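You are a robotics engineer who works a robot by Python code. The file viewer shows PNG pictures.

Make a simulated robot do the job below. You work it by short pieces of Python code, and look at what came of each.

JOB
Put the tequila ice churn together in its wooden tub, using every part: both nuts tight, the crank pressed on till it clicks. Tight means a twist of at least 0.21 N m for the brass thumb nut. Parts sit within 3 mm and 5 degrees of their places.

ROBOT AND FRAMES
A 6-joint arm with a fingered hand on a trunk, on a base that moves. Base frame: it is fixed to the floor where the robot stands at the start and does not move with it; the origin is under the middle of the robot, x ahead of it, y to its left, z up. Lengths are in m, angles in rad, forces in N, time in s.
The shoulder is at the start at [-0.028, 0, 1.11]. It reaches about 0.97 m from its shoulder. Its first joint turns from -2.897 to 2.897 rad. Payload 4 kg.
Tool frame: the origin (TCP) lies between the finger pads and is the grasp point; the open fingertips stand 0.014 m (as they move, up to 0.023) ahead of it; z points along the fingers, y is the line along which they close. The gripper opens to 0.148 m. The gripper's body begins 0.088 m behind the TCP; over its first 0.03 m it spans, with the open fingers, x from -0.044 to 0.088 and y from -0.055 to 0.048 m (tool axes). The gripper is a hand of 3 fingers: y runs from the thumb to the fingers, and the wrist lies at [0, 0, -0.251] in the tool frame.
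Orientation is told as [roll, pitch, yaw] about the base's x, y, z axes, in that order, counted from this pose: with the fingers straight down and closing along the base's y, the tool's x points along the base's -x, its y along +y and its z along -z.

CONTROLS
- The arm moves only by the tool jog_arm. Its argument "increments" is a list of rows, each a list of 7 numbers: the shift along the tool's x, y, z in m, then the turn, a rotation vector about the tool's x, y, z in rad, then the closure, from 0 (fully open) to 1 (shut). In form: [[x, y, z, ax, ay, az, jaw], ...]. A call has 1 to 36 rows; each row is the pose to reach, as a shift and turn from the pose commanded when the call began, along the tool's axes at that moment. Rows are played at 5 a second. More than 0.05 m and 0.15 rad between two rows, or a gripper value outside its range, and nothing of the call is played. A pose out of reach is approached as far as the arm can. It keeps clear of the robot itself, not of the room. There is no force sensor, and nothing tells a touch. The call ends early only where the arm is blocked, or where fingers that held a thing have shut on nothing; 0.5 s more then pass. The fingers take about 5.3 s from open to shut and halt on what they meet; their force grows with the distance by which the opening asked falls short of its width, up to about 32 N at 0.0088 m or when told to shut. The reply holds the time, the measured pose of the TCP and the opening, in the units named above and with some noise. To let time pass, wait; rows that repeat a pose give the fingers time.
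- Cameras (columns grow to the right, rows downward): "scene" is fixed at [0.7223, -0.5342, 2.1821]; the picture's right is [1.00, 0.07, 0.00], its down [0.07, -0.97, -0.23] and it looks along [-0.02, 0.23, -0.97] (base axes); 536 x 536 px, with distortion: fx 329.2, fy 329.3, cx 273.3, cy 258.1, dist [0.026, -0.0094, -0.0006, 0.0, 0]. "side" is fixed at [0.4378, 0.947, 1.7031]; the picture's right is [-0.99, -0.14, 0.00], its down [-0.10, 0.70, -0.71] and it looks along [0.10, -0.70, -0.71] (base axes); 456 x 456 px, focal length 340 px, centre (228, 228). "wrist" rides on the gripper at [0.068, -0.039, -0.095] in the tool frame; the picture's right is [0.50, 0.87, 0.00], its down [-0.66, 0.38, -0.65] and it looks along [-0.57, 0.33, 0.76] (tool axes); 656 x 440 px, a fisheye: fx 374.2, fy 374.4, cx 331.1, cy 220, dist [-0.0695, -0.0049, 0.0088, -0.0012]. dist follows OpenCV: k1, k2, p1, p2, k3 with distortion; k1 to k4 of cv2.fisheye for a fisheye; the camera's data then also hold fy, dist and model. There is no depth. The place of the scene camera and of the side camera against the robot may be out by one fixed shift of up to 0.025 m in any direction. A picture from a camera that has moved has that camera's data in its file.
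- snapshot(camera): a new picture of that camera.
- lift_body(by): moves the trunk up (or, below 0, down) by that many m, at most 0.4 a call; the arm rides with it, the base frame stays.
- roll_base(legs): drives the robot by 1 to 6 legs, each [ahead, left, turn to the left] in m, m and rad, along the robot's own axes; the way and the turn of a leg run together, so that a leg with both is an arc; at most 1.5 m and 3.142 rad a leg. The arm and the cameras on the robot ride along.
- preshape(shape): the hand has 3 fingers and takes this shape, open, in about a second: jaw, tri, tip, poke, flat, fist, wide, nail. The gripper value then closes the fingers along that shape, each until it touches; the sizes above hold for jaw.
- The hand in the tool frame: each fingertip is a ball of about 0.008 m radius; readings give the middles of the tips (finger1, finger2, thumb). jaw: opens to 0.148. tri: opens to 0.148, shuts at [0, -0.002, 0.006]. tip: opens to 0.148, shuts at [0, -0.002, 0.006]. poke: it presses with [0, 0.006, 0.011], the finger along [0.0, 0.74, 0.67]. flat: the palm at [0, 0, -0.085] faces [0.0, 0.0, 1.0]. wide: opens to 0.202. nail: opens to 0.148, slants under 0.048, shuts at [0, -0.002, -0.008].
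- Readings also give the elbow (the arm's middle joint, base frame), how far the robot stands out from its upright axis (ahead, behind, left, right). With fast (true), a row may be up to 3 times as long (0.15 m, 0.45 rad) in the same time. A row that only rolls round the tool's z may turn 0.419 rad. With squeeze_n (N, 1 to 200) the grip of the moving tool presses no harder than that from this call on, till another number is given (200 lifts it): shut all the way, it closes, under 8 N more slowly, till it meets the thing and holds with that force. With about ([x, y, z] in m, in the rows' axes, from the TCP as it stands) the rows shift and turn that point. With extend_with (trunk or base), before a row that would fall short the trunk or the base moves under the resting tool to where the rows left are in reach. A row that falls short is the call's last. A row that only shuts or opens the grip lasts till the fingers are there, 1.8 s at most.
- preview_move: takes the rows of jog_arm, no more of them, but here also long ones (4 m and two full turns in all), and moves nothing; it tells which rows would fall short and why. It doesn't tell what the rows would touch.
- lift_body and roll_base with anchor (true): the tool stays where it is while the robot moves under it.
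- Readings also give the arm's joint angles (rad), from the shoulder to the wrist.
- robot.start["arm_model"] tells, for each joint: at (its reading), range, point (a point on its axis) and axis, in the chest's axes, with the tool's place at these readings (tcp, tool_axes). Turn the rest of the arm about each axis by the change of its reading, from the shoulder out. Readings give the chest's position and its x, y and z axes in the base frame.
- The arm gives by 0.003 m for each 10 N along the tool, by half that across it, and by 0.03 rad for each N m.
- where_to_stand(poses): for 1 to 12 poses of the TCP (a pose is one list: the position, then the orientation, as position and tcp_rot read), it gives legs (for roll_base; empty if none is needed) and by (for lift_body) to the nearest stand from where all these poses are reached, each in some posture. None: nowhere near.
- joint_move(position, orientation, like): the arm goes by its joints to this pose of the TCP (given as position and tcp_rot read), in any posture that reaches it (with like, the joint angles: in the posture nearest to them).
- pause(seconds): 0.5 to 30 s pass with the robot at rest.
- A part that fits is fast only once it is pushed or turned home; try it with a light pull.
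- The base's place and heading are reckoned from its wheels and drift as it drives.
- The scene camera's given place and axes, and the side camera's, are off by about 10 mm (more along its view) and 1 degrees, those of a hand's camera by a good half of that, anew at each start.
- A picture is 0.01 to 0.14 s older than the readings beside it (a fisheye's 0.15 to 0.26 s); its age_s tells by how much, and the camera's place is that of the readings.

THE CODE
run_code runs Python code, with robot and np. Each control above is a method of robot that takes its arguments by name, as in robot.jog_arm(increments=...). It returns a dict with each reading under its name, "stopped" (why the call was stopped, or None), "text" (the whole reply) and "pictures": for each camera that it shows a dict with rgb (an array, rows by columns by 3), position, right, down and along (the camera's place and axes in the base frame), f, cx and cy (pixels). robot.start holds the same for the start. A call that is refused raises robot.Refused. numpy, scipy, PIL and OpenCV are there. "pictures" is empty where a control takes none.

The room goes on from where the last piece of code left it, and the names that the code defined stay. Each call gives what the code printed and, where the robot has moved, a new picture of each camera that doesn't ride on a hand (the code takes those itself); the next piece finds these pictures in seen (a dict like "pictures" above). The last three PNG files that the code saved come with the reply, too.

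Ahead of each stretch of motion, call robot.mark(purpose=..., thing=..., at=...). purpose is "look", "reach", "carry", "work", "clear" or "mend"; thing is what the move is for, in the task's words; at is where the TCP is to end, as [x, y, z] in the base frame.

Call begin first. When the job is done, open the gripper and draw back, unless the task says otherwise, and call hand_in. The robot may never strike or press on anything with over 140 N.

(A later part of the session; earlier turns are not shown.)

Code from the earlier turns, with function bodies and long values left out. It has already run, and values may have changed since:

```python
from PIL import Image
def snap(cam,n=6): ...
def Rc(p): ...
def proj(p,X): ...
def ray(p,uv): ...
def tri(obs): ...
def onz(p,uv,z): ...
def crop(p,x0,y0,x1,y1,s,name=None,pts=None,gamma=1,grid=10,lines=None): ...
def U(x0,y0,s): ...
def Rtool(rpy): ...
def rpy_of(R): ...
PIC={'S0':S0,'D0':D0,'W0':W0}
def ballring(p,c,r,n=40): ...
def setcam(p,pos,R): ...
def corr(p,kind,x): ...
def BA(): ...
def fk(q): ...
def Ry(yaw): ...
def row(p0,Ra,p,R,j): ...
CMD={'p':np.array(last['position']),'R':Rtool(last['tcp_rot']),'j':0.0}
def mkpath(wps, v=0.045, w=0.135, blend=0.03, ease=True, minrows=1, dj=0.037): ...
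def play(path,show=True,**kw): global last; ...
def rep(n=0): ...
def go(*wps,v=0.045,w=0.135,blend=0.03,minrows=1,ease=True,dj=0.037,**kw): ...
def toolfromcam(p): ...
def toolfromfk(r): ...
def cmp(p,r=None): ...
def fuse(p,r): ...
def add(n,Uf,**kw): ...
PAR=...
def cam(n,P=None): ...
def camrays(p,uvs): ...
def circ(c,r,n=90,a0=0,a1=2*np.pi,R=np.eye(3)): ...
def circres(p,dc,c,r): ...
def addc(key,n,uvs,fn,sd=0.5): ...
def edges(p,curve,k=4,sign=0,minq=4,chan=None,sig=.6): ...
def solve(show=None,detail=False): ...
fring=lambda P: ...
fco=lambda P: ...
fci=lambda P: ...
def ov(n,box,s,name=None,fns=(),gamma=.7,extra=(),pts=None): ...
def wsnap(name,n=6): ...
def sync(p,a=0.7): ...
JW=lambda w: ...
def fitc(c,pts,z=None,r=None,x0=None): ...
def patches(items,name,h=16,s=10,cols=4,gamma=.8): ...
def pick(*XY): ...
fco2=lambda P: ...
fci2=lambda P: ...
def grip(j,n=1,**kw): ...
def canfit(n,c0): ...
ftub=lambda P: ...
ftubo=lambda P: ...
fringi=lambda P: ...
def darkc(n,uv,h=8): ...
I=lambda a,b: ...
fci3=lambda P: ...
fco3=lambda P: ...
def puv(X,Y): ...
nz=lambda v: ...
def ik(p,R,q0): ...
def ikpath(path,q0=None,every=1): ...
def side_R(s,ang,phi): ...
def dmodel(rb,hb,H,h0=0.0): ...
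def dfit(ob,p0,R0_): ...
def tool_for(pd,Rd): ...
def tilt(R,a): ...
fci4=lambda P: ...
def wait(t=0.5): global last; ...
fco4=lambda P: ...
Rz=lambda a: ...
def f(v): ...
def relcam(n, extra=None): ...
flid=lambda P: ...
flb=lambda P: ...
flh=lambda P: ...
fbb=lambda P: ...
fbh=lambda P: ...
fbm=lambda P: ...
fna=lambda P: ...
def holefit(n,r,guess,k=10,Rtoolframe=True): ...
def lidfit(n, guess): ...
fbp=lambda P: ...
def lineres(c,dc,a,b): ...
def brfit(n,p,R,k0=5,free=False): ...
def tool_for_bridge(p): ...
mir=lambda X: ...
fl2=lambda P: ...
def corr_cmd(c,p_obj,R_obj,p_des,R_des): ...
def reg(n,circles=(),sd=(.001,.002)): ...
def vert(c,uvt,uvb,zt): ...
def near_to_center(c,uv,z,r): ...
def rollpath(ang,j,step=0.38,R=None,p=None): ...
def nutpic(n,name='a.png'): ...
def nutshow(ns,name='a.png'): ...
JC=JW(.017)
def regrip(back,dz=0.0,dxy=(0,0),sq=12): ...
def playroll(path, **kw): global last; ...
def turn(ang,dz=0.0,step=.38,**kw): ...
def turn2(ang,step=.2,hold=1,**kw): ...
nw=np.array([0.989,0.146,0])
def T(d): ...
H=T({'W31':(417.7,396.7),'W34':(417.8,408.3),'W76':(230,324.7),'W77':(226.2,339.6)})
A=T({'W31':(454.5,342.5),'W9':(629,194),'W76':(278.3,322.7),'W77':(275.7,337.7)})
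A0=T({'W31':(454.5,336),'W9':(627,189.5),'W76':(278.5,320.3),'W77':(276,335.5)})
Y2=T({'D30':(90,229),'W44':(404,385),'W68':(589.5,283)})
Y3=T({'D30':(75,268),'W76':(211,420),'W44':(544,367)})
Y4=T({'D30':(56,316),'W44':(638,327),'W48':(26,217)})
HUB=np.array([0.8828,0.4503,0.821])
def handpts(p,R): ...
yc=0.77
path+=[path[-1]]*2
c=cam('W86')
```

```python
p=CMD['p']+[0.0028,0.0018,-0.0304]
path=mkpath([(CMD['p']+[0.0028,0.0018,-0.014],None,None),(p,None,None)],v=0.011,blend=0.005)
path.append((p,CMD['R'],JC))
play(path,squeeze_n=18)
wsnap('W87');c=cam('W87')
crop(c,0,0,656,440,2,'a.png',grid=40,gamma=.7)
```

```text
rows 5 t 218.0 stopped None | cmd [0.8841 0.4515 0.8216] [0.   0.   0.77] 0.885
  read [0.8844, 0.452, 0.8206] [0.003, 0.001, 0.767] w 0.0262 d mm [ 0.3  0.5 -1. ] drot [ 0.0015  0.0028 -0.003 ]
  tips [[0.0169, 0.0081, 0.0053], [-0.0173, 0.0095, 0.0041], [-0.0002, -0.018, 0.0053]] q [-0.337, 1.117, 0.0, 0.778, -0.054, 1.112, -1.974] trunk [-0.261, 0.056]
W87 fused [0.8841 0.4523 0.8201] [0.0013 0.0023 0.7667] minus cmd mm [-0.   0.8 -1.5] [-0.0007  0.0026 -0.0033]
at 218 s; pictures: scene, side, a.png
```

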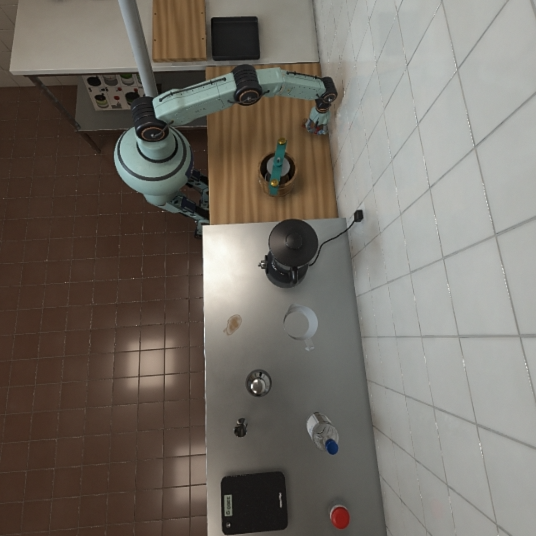

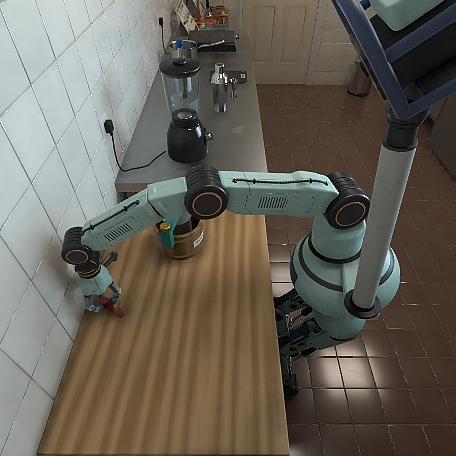

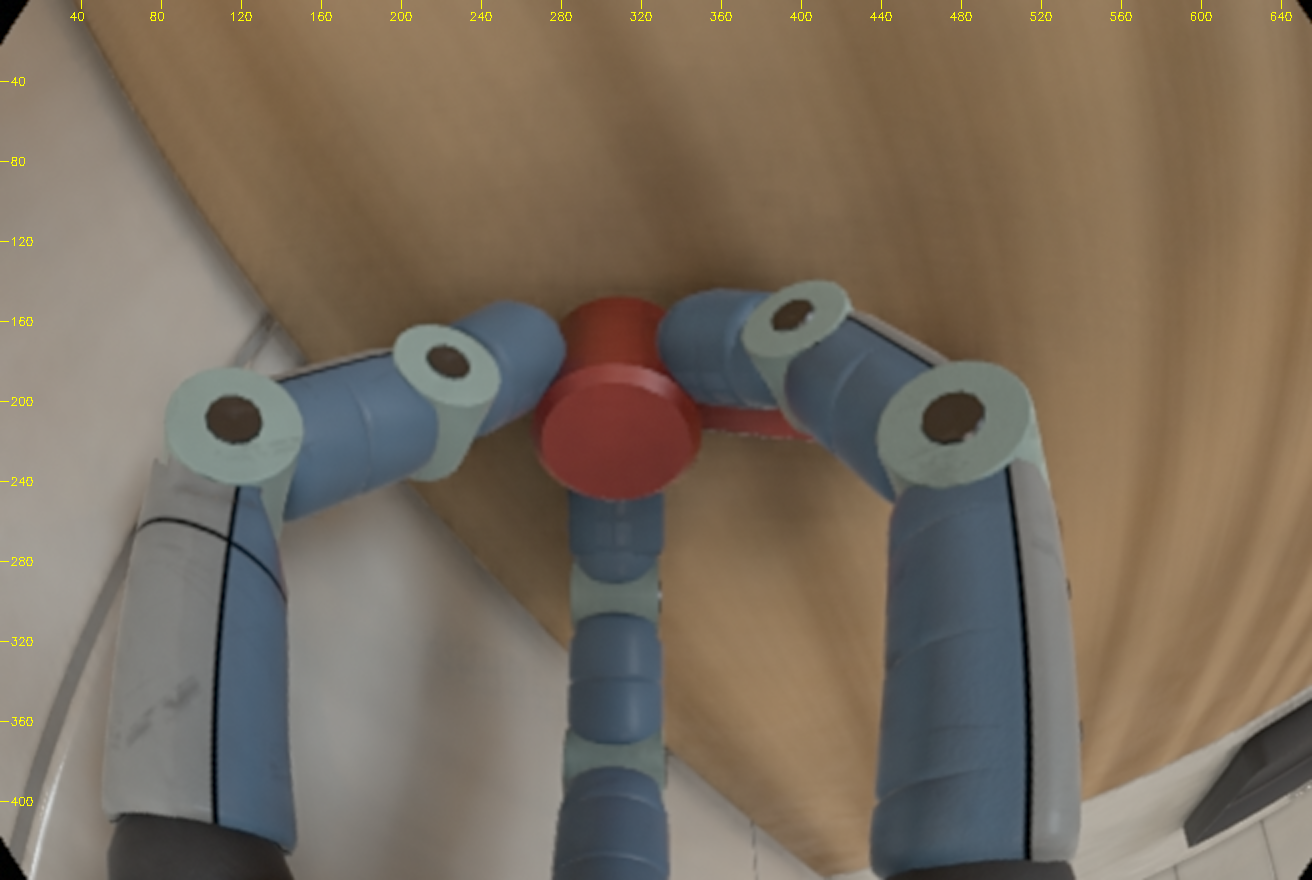

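```python
robot.mark(purpose='carry',thing='crank',at=[0.7165,0.1735,1.012])
path=mkpath([([0.880,0.450,0.90],None,None),([0.80,0.33,1.065],None,None),([0.725,0.19,1.072],None,None),([0.7158,0.1730,1.058],None,None)],v=0.035,blend=0.05)
path=[(CMD['p']+[0,0,.006],CMD['R'],JC)]+path+[path[-1]]*2;print(len(path));ikpath(path,every=3)
play(path)
wsnap('W88');c=cam('W88')
crop(c,0,0,656,440,1.5,'b.png',grid=40,gamma=.7,pts=proj(c,[PAR['shaft']]))
Image.fromarray(np.hstack([crop(PIC[n],255,80,365,255,6,grid=10,gamma=.65) for n in ['W87','W88']])).save('a.png')
```

```text
18
0 [0.884 0.452 0.828] [-0.34  1.1   0.    0.8  -0.05  1.11 -1.98] 0.0 wrist [0.884 0.452 1.079] 
3 [0.874 0.441 0.906] [-0.33  0.93  0.    0.9  -0.05  1.17 -1.99] 0.0 wrist [0.874 0.441 1.157] 
6 [0.839 0.389 0.985] [-0.28  0.68  0.    1.17 -0.04  1.16 -2.05] 0.0 wrist [0.839 0.389 1.236] 
9 [0.8   0.328 1.055] [-0.19  0.46  0.    1.34 -0.03  1.2  -2.13] 0.0 wrist [0.8   0.328 1.306] 
12 [0.752 0.241 1.069] [-0.04  0.29  0.    1.58 -0.01  1.13 -2.3 ] 0.0 wrist [0.752 0.241 1.32 ] 
15 [0.716 0.173 1.058] [ 0.11  0.22  0.    1.73  0.02  1.05 -2.45] 0.0 wrist [0.716 0.173 1.309] 
17 [0.716 0.173 1.058] [ 0.11  0.22  0.    1.73  0.02  1.05 -2.45] 0.0 wrist [0.716 0.173 1.309] 
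rows 18 t 221.7 stopped None | cmd [0.7158 0.173  1.058 ] [0.   0.   0.77] 0.885
  read [0.7163, 0.1726, 1.0561] [0.004, 0.003, 0.775] w 0.0253 d mm [ 0.5 -0.4 -1.9] drot [0.0008 0.0049 0.005 ]
  tips [[0.0163, 0.0094, 0.0051], [-0.0169, 0.0103, 0.0053], [-0.0001, -0.0174, 0.0042]] q [0.112, 0.222, 0.0, 1.726, 0.019, 1.052, -2.461] trunk [-0.261, 0.056]
W88 fused [0.7163 0.1727 1.0557] [0.0034 0.0022 0.775 ] minus cmd mm [ 0.5 -0.3 -2.3] [0.0009 0.004  0.005 ]
at 222 s; pictures: scene, side, b.png, a.png
```

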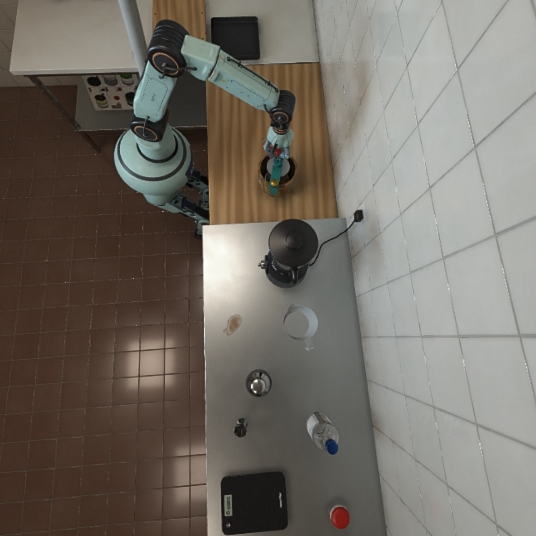

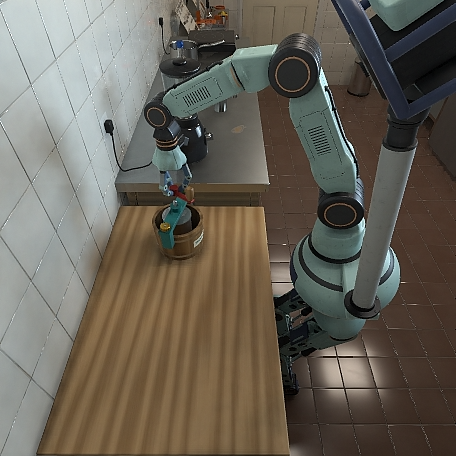

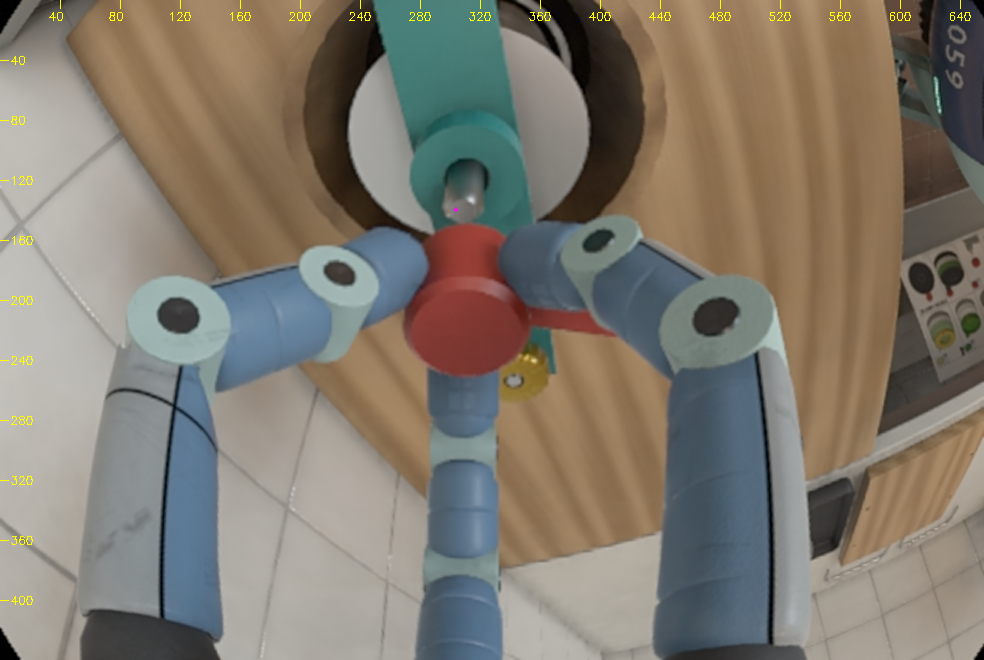

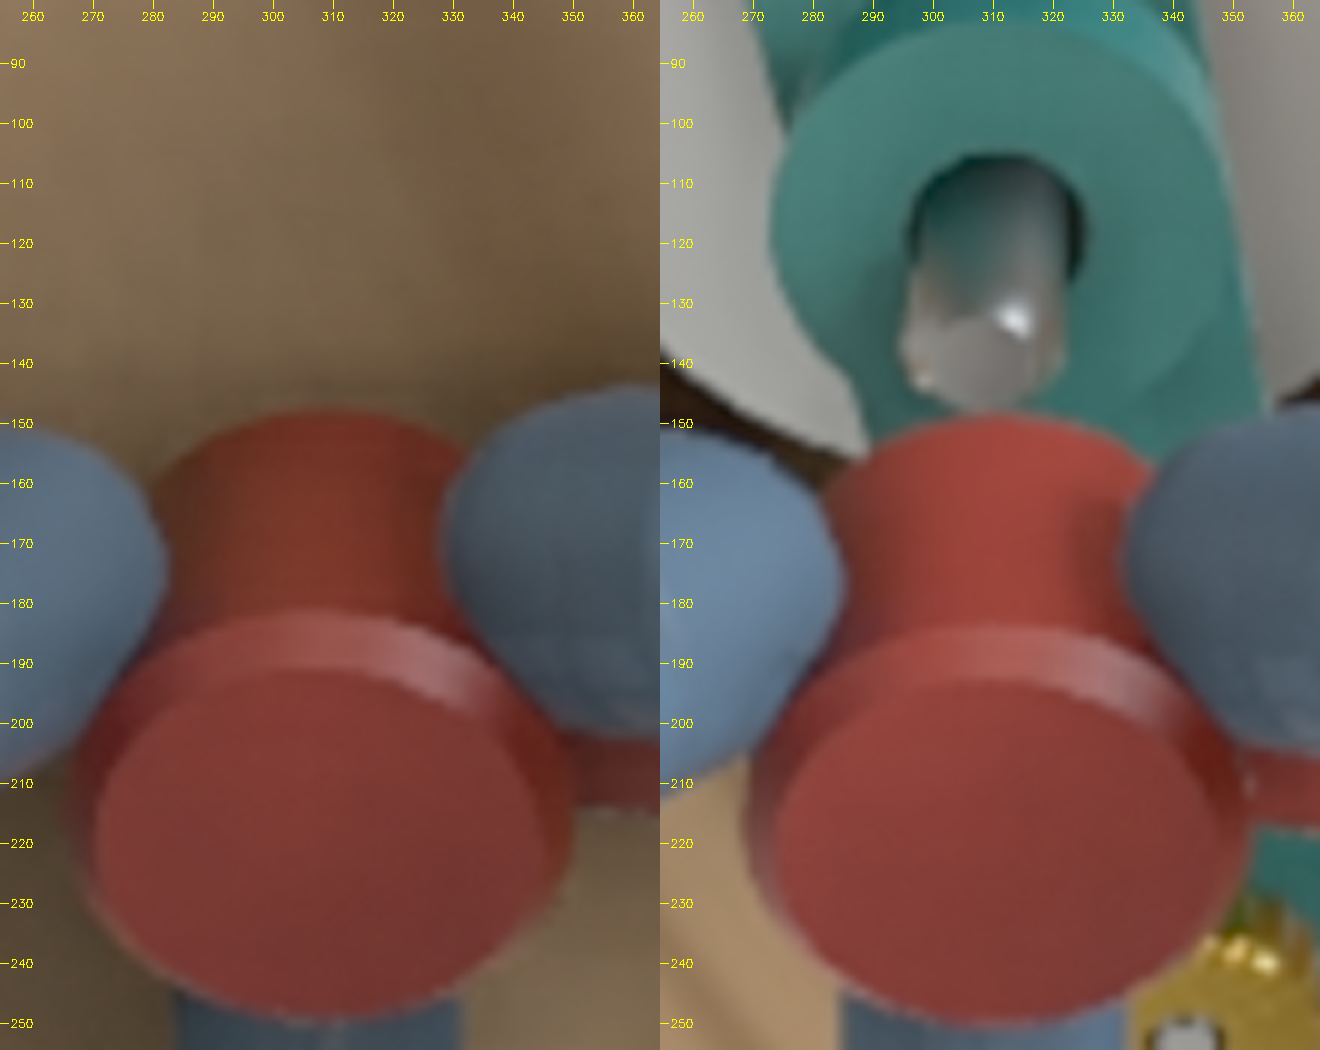

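```python
c=cam('W88');tz=c['tp'][2]
for z in (1.003,1.004,1.005): print('shaft top',onz(c,(308.3,139.7),z))
print('boss hole',onz(c,(310.5,118.7),0.984),'boss',(onz(c,(273,117),0.984)+onz(c,(348.5,117),0.984))/2,near_to_center(c,(311.5,83),0.984,0.019))
for dz in (0.0015,0.0025):
    a=onz(c,(310.5,192.7),tz+dz);b=onz(c,(310.5,250.2),tz+dz);print('hub top',(a+b)/2,np.linalg.norm(a-b)/2,'bottom',near_to_center(c,(311.7,148.3),tz+dz-0.024,0.0138))
c=cam('W87');a=onz(c,(307.7,191),0.822);b=onz(c,(307.7,249.5),0.822);print('on table: top',(a+b)/2,np.linalg.norm(a-b)/2,near_to_center(c,(309.5,147.7),0.798,0.0138),c['tp'])
c=cam('W86');a=onz(c,(304,145.7),0.822);b=onz(c,(304,196.3),0.822);print('hover: top',(a+b)/2,np.linalg.norm(a-b)/2,near_to_center(c,(306.3,113.8),0.798,0.0138),c['tp'])
```

```text
shaft top [0.7175 0.1754 1.003 ]
shaft top [0.7173 0.1749 1.004 ]
shaft top [0.7171 0.1744 1.005 ]
boss hole [0.7168 0.1739 0.984 ] boss [0.7164 0.1728 0.984 ] [0.7181 0.1734 0.984 ]
hub top [0.7154 0.1782 1.0572] 0.012674907448966585 bottom [0.7161 0.1768 1.0332]
hub top [0.7151 0.1774 1.0582] 0.012539346779575992 bottom [0.7159 0.1763 1.0342]
on table: top [0.8839 0.4567 0.822 ] 0.012760221110667578 [0.8848 0.4556 0.798 ] [0.8841 0.4523 0.8201]
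hover: top [0.8827 0.4532 0.822 ] 0.012008828365294643 [0.884 0.452 0.798] [0.8803 0.4494 0.8504]
at 222 s; pictures: none, as the robot has not moved
```

```python
xy=CMD['p'][:2]+[0.0015,-0.0013]
path=[(CMD['p']+[0.001,-0.0009,-0.006],CMD['R'],JC)]+[(np.r_[xy,z],CMD['R'],JC) for z in (1.042,1.033,1.028,1.0245,1.0215,1.019,1.019)]
play(path)
wsnap('W89');c=cam('W89')
crop(c,0,0,656,440,1.5,'b.png',grid=40,gamma=.7)
def hubshow(ns): Image.fromarray(np.hstack([crop(PIC[n],255,90,365,265,6 if len(ns)<3 else 4,grid=10,gamma=.65) for n in ns])).save('a.png')
hubshow(['W88','W89'])
```

```text
rows 8 t 223.4 stopped None | cmd [0.7173 0.1717 1.019 ] [0.   0.   0.77] 0.885
  read [0.7194, 0.1713, 1.0186] [0.004, 0.005, 0.775] w 0.0253 d mm [ 2.1 -0.4 -0.4] drot [-0.0006  0.0064  0.005 ]
  tips [[0.0163, 0.0094, 0.0051], [-0.0173, 0.0116, 0.005], [-0.0001, -0.0174, 0.0042]] q [0.11, 0.272, 0.0, 1.768, 0.019, 0.96, -2.461] trunk [-0.261, 0.056]
W89 fused [0.7186 0.1716 1.0184] [0.003  0.0036 0.7753] minus cmd mm [ 1.3 -0.1 -0.6] [-0.0004  0.0047  0.0053]
at 223 s; pictures: scene, side, b.png, a.png
```

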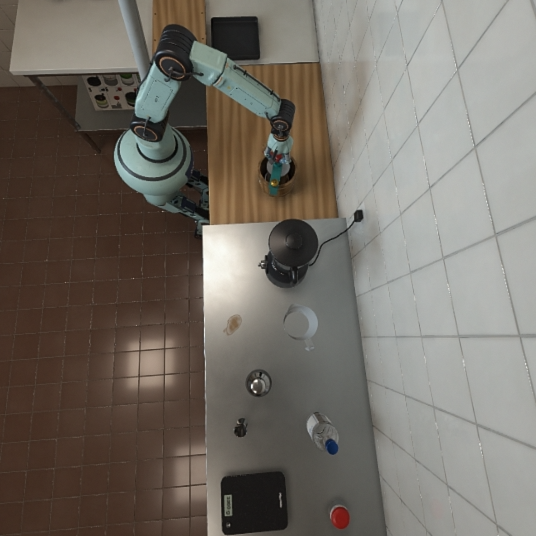

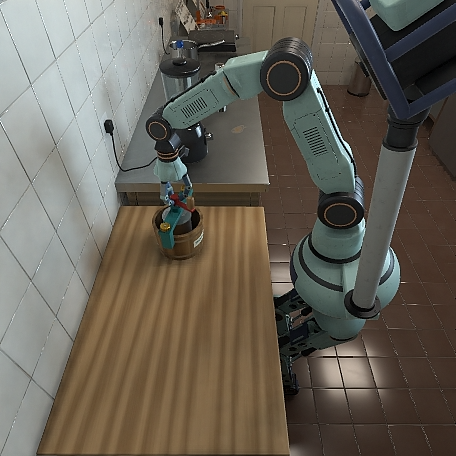

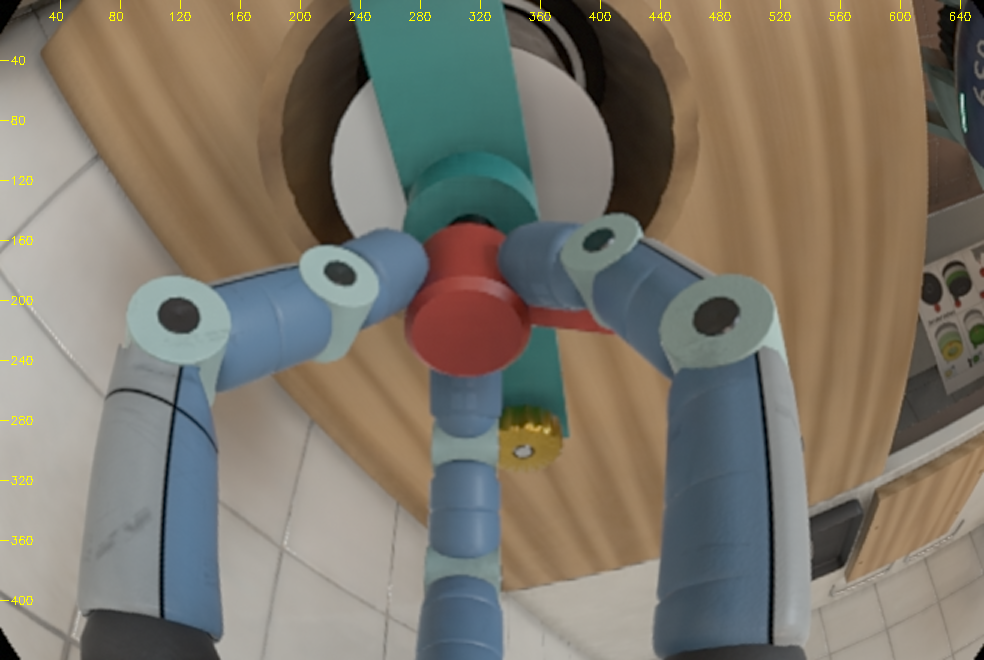

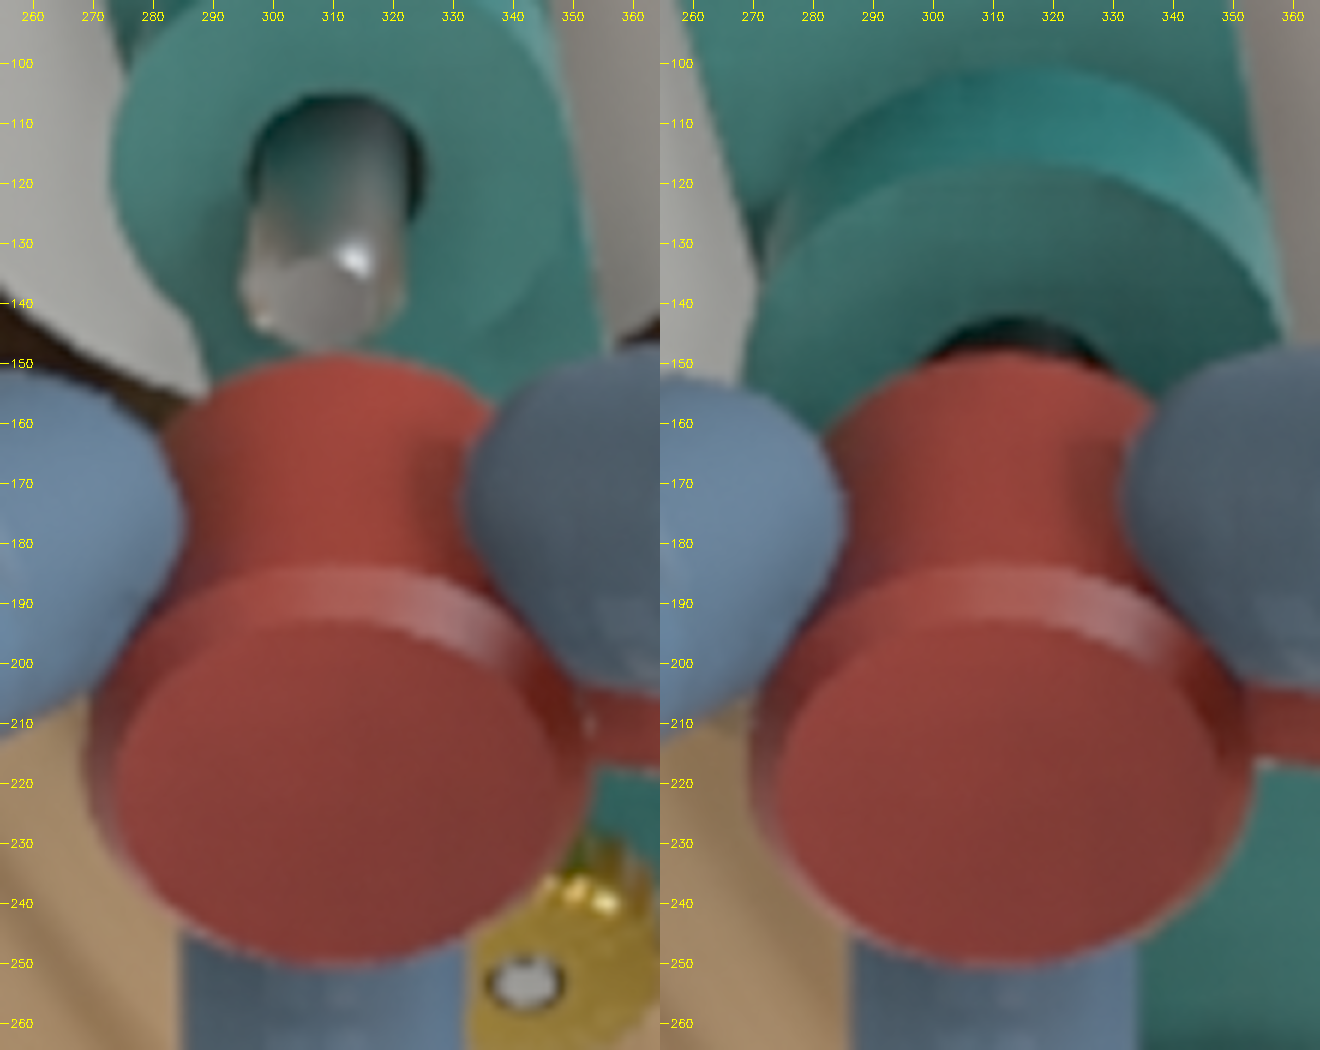

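```python
robot.mark(purpose='work',thing='crank',at=[0.718,0.1716,1.008])
xy=CMD['p'][:2]+[-0.0005,0]
def gapm(n):
    im=PIC[n]['rgb'].astype(float);col=im[:,308:317].mean(1);red=col[:,0]-col[:,1]
    ys=np.arange(120,185);i=ys[np.argmax(np.diff(red)[ys])];g=np.clip(np.diff(red)[i-3:i+4],0,None);yb=(g*(np.arange(i-3,i+4)+.5)).sum()/g.sum()
    ys=np.arange(240,275);i=ys[np.argmin(np.diff(red)[ys])];g=np.clip(-np.diff(red)[i-3:i+4],0,None);yt=(g*(np.arange(i-3,i+4)+.5)).sum()/g.sum()
    print(n,'hub bottom px',round(yb,2),'top far px',round(yt,2),'tcp z',round(PIC[n]['tp'][2],4),'cmd',round(CMD['p'][2],4));return yb,yt
play([(np.r_[xy,z],CMD['R'],JC) for z in (1.017,1.015,1.013,1.0115,1.0115,1.0115)],squeeze_n=28)
wsnap('W90');gapm('W89');gapm('W90');hubshow(['W89','W90'])
```

```text
rows 6 t 224.7 stopped None | cmd [0.7168 0.1717 1.0115] [0.   0.   0.77] 0.885
  read [0.7182, 0.1725, 1.0117] [0.003, 0.005, 0.775] w 0.0254 d mm [1.4 0.8 0.2] drot [-0.0013  0.0057  0.005 ]
  tips [[0.0163, 0.0094, 0.0051], [-0.0153, 0.0102, 0.0046], [-0.0004, -0.016, 0.0041]] q [0.108, 0.279, 0.0, 1.78, 0.017, 0.941, -2.457] trunk [-0.261, 0.056]
W90 fused [0.7175 0.1722 1.0111] [0.0019 0.0046 0.775 ] minus cmd mm [ 0.7  0.5 -0.4] [-0.0019  0.0046  0.005 ]
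W89 hub bottom px 148.38 top far px 250.7 tcp z 1.0184 cmd 1.0115
W90 hub bottom px 149.37 top far px 251.42 tcp z 1.0111 cmd 1.0115
at 225 s; pictures: scene, side, a.png
```

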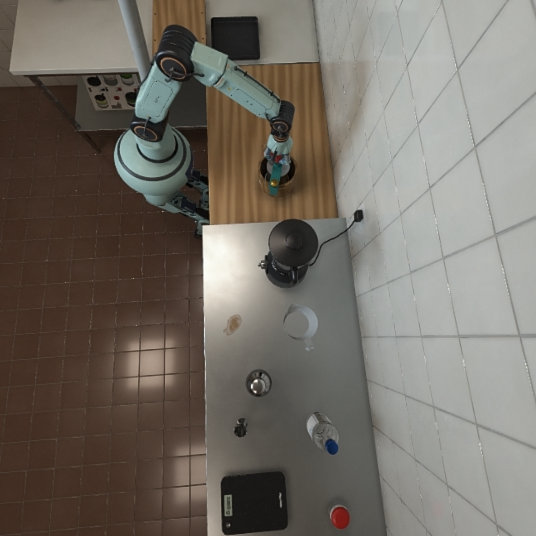

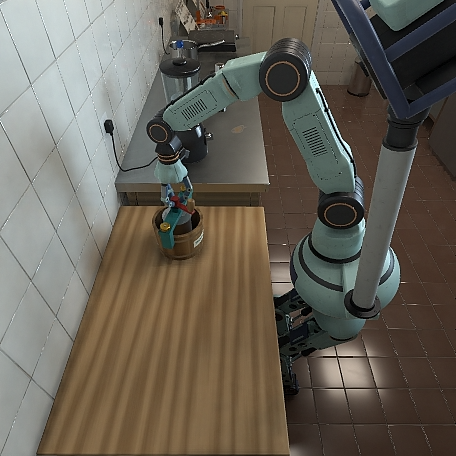

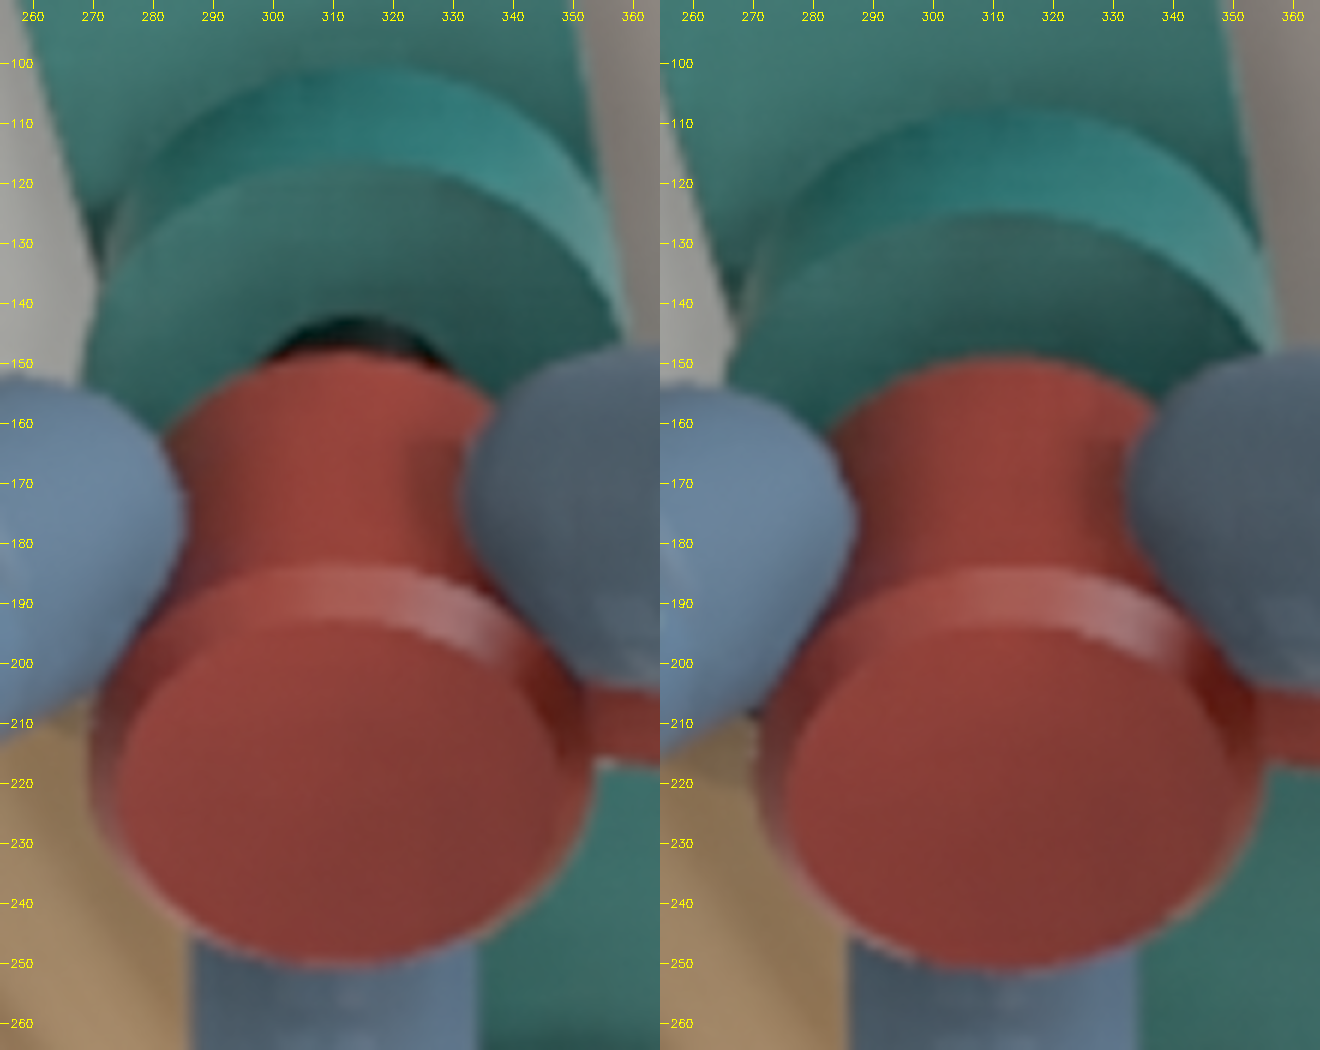

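```python
play([(np.r_[xy,z],CMD['R'],JC) for z in (1.0095,1.0075,1.0055,1.0035,1.0035,1.0035)],squeeze_n=28)
wsnap('W91');gapm('W91');hubshow(['W90','W91'])
```

```text
rows 6 t 226.0 stopped None | cmd [0.7168 0.1717 1.0035] [0.   0.   0.77] 0.885
  read [0.7183, 0.1711, 1.0054] [0.002, 0.006, 0.775] w 0.0255 d mm [ 1.5 -0.6  1.9] drot [-0.0028  0.0057  0.005 ]
  tips [[0.0163, 0.0094, 0.0051], [-0.0176, 0.01, 0.0033], [-0.0004, -0.016, 0.0041]] q [0.11, 0.29, 0.0, 1.78, 0.016, 0.934, -2.457] trunk [-0.261, 0.056]
W91 fused [0.7178 0.1712 1.0062] [0.0028 0.0069 0.7742] minus cmd mm [ 1.  -0.5  2.7] [-0.0028  0.0069  0.0042]
W91 hub bottom px 149.99 top far px 252.46 tcp z 1.0062 cmd 1.0035
at 226 s; pictures: scene, side, a.png
```

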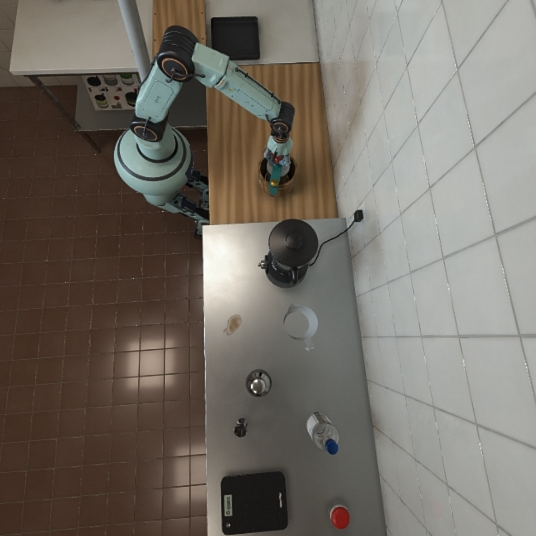

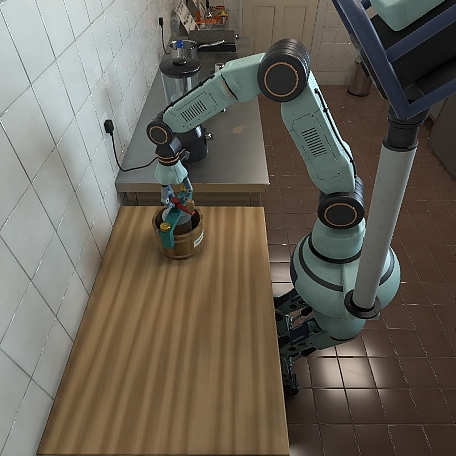

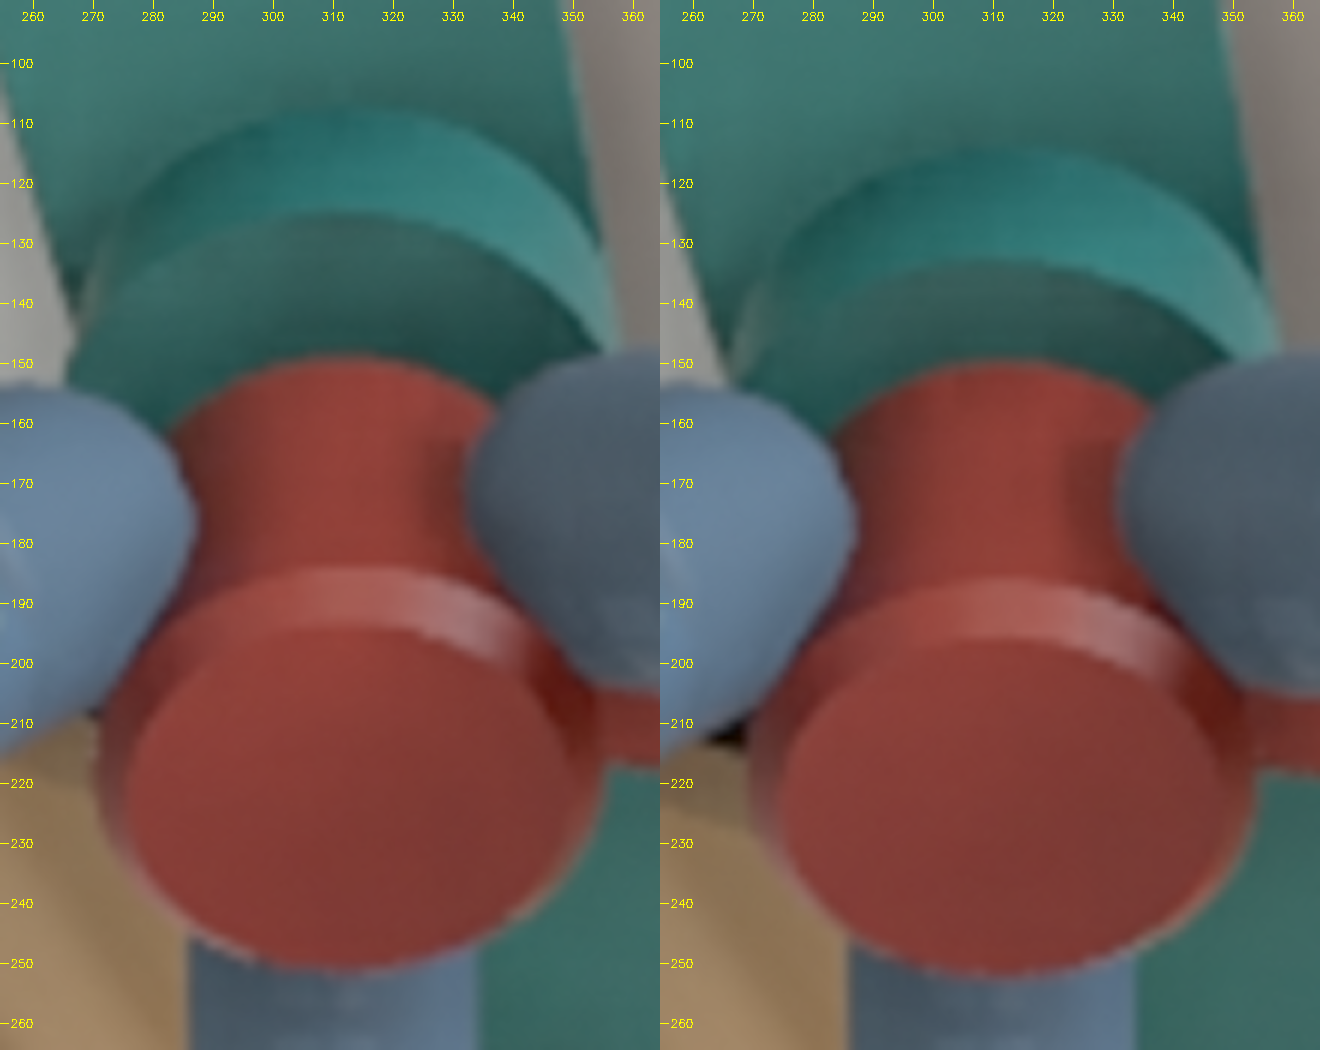

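```python
play([(np.r_[xy,z],CMD['R'],JC) for z in (1.0015,0.9995,0.9975,0.996,0.996,0.996)],squeeze_n=31)
wsnap('W92');gapm('W92');hubshow(['W91','W92'])
```

```text
rows 6 t 227.3 stopped None | cmd [0.7168 0.1717 0.996 ] [0.   0.   0.77] 0.885
  read [0.7172, 0.172, 1.0056] [0.002, 0.002, 0.775] w 0.0263 d mm [0.4 0.3 9.6] drot [0.     0.0028 0.005 ]
  tips [[0.016, 0.0087, 0.0035], [-0.0171, 0.0091, 0.0038], [-0.0004, -0.016, 0.0041]] q [0.108, 0.291, 0.0, 1.784, 0.016, 0.925, -2.457] trunk [-0.261, 0.056]
W92 fused [0.7175 0.172  1.005 ] [0.0007 0.0033 0.7745] minus cmd mm [0.7 0.3 9. ] [-0.0018  0.0029  0.0045]
W92 hub bottom px 151.76 top far px 255.23 tcp z 1.005 cmd 0.996
at 227 s; pictures: scene, side, a.png
```

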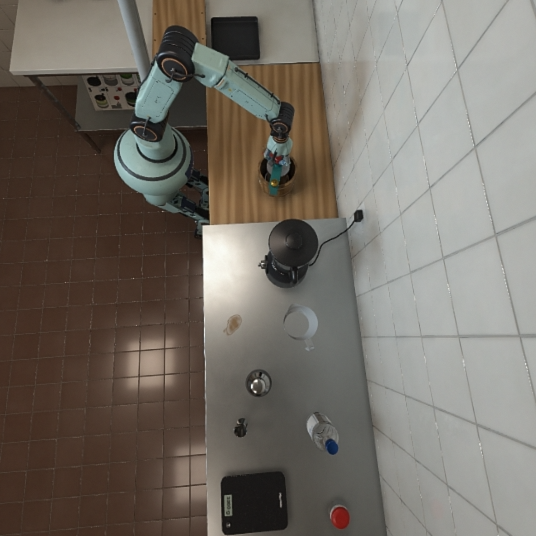

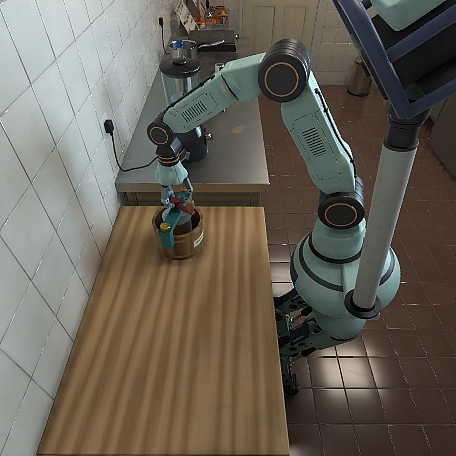

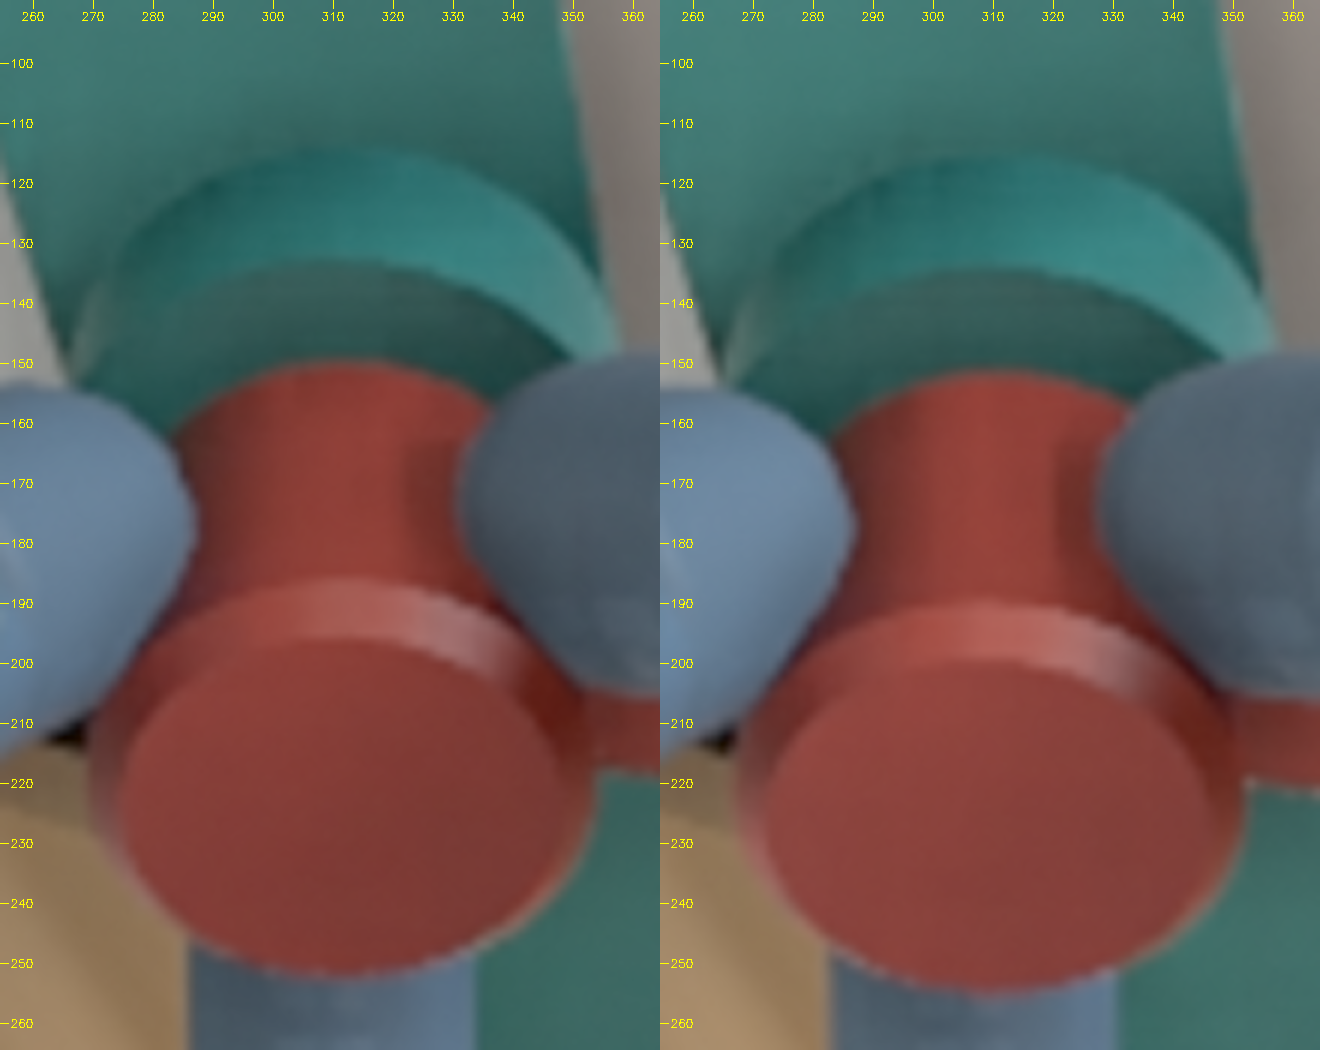

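```python
play([(np.r_[xy,z],CMD['R'],JC) for z in (0.999,1.003,1.0065,1.009,1.0105,1.0105,1.0105)],squeeze_n=25)
wsnap('W93');gapm('W93');hubshow(['W92','W93'])
```

```text
rows 7 t 228.8 stopped None | cmd [0.7168 0.1717 1.0105] [0.   0.   0.77] 0.885
  read [0.7181, 0.1722, 1.0091] [0.002, 0.002, 0.775] w 0.0264 d mm [ 1.3  0.5 -1.4] drot [0.     0.0028 0.005 ]
  tips [[0.0165, 0.0081, 0.0041], [-0.0167, 0.0097, 0.004], [-0.0004, -0.016, 0.0041]] q [0.11, 0.281, 0.0, 1.782, 0.019, 0.937, -2.459] trunk [-0.261, 0.056]
W93 fused [0.7176 0.1714 1.0089] [0.0023 0.003  0.7742] minus cmd mm [ 0.8 -0.3 -1.6] [-0.0005  0.0038  0.0042]
W93 hub bottom px 149.45 top far px 252.22 tcp z 1.0089 cmd 1.0105
at 229 s; pictures: scene, side, a.png
```

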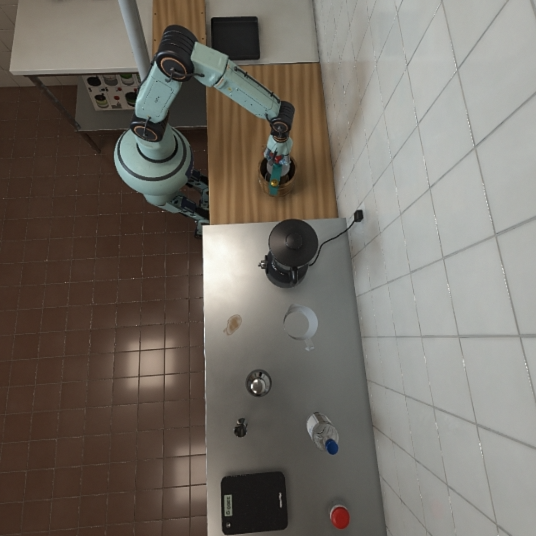

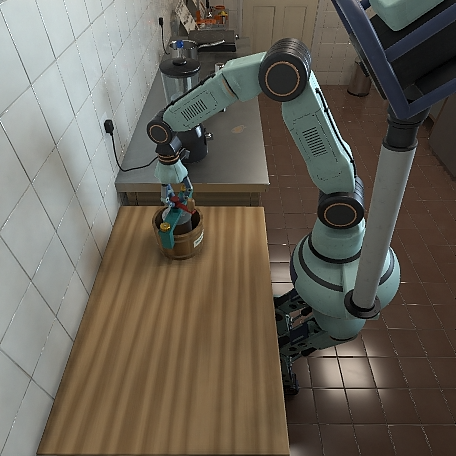

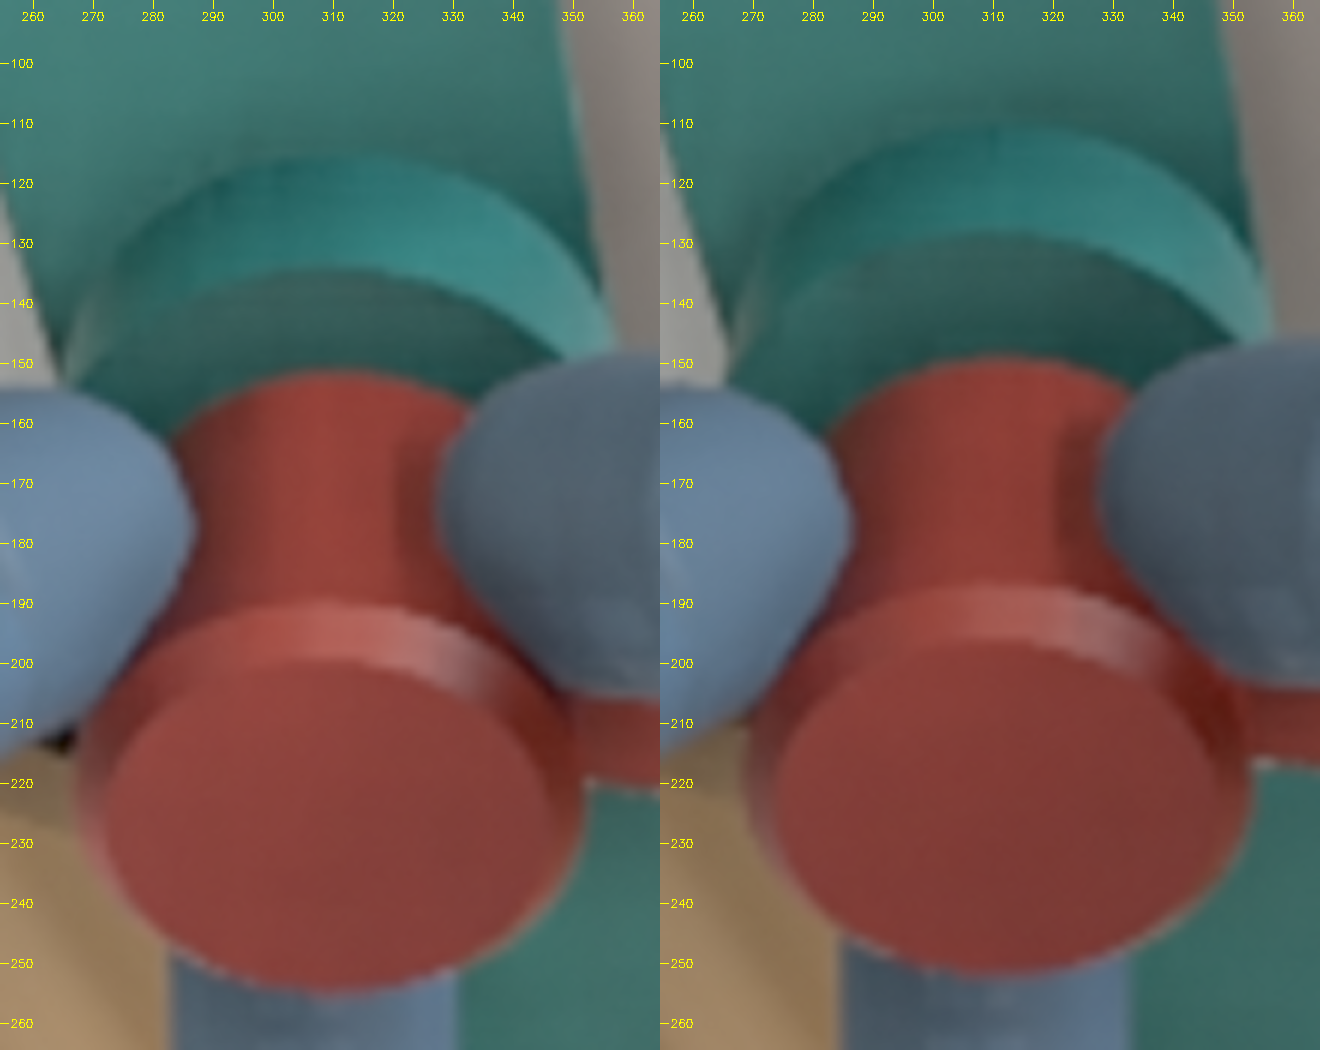

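```python
names=['W%d'%i for i in (2,3,12,13,14,15,19,20,24,25,26,27,28,29,30,36)]
ims=[]
from PIL import ImageDraw
for n in names:
    if n not in PIC: continue
    im=Image.fromarray((255*(np.clip(PIC[n]['rgb'],0,255)/255)**.7).astype(np.uint8)).resize((344,231));ImageDraw.Draw(im).text((4,4),n+' '+str(np.round(PIC[n]['tp'],3)),fill=(255,255,0));ims.append(np.array(im))
ims+=[np.zeros_like(ims[0])]*(16-len(ims))
Image.fromarray(np.vstack([np.hstack(ims[i:i+4]) for i in range(0,16,4)])).save('a.png')
Image.fromarray(np.hstack([crop(PIC[n],170,0,490,330,2,grid=20,gamma=.65) for n in ['W92','W93']])).save('b.png')
print([n for n in PIC if n[0]!='W'])
```

```text
['S0', 'D0', 'D4', 'S4', 'D14', 'S14', 'D15', 'S15', 'D16', 'S16', 'D17', 'D18', 'D19', 'D20', 'D25', 'D26', 'D27', 'D34', 'D35', 'S30', 'D30']
at 229 s; pictures: a.png, b.png
```

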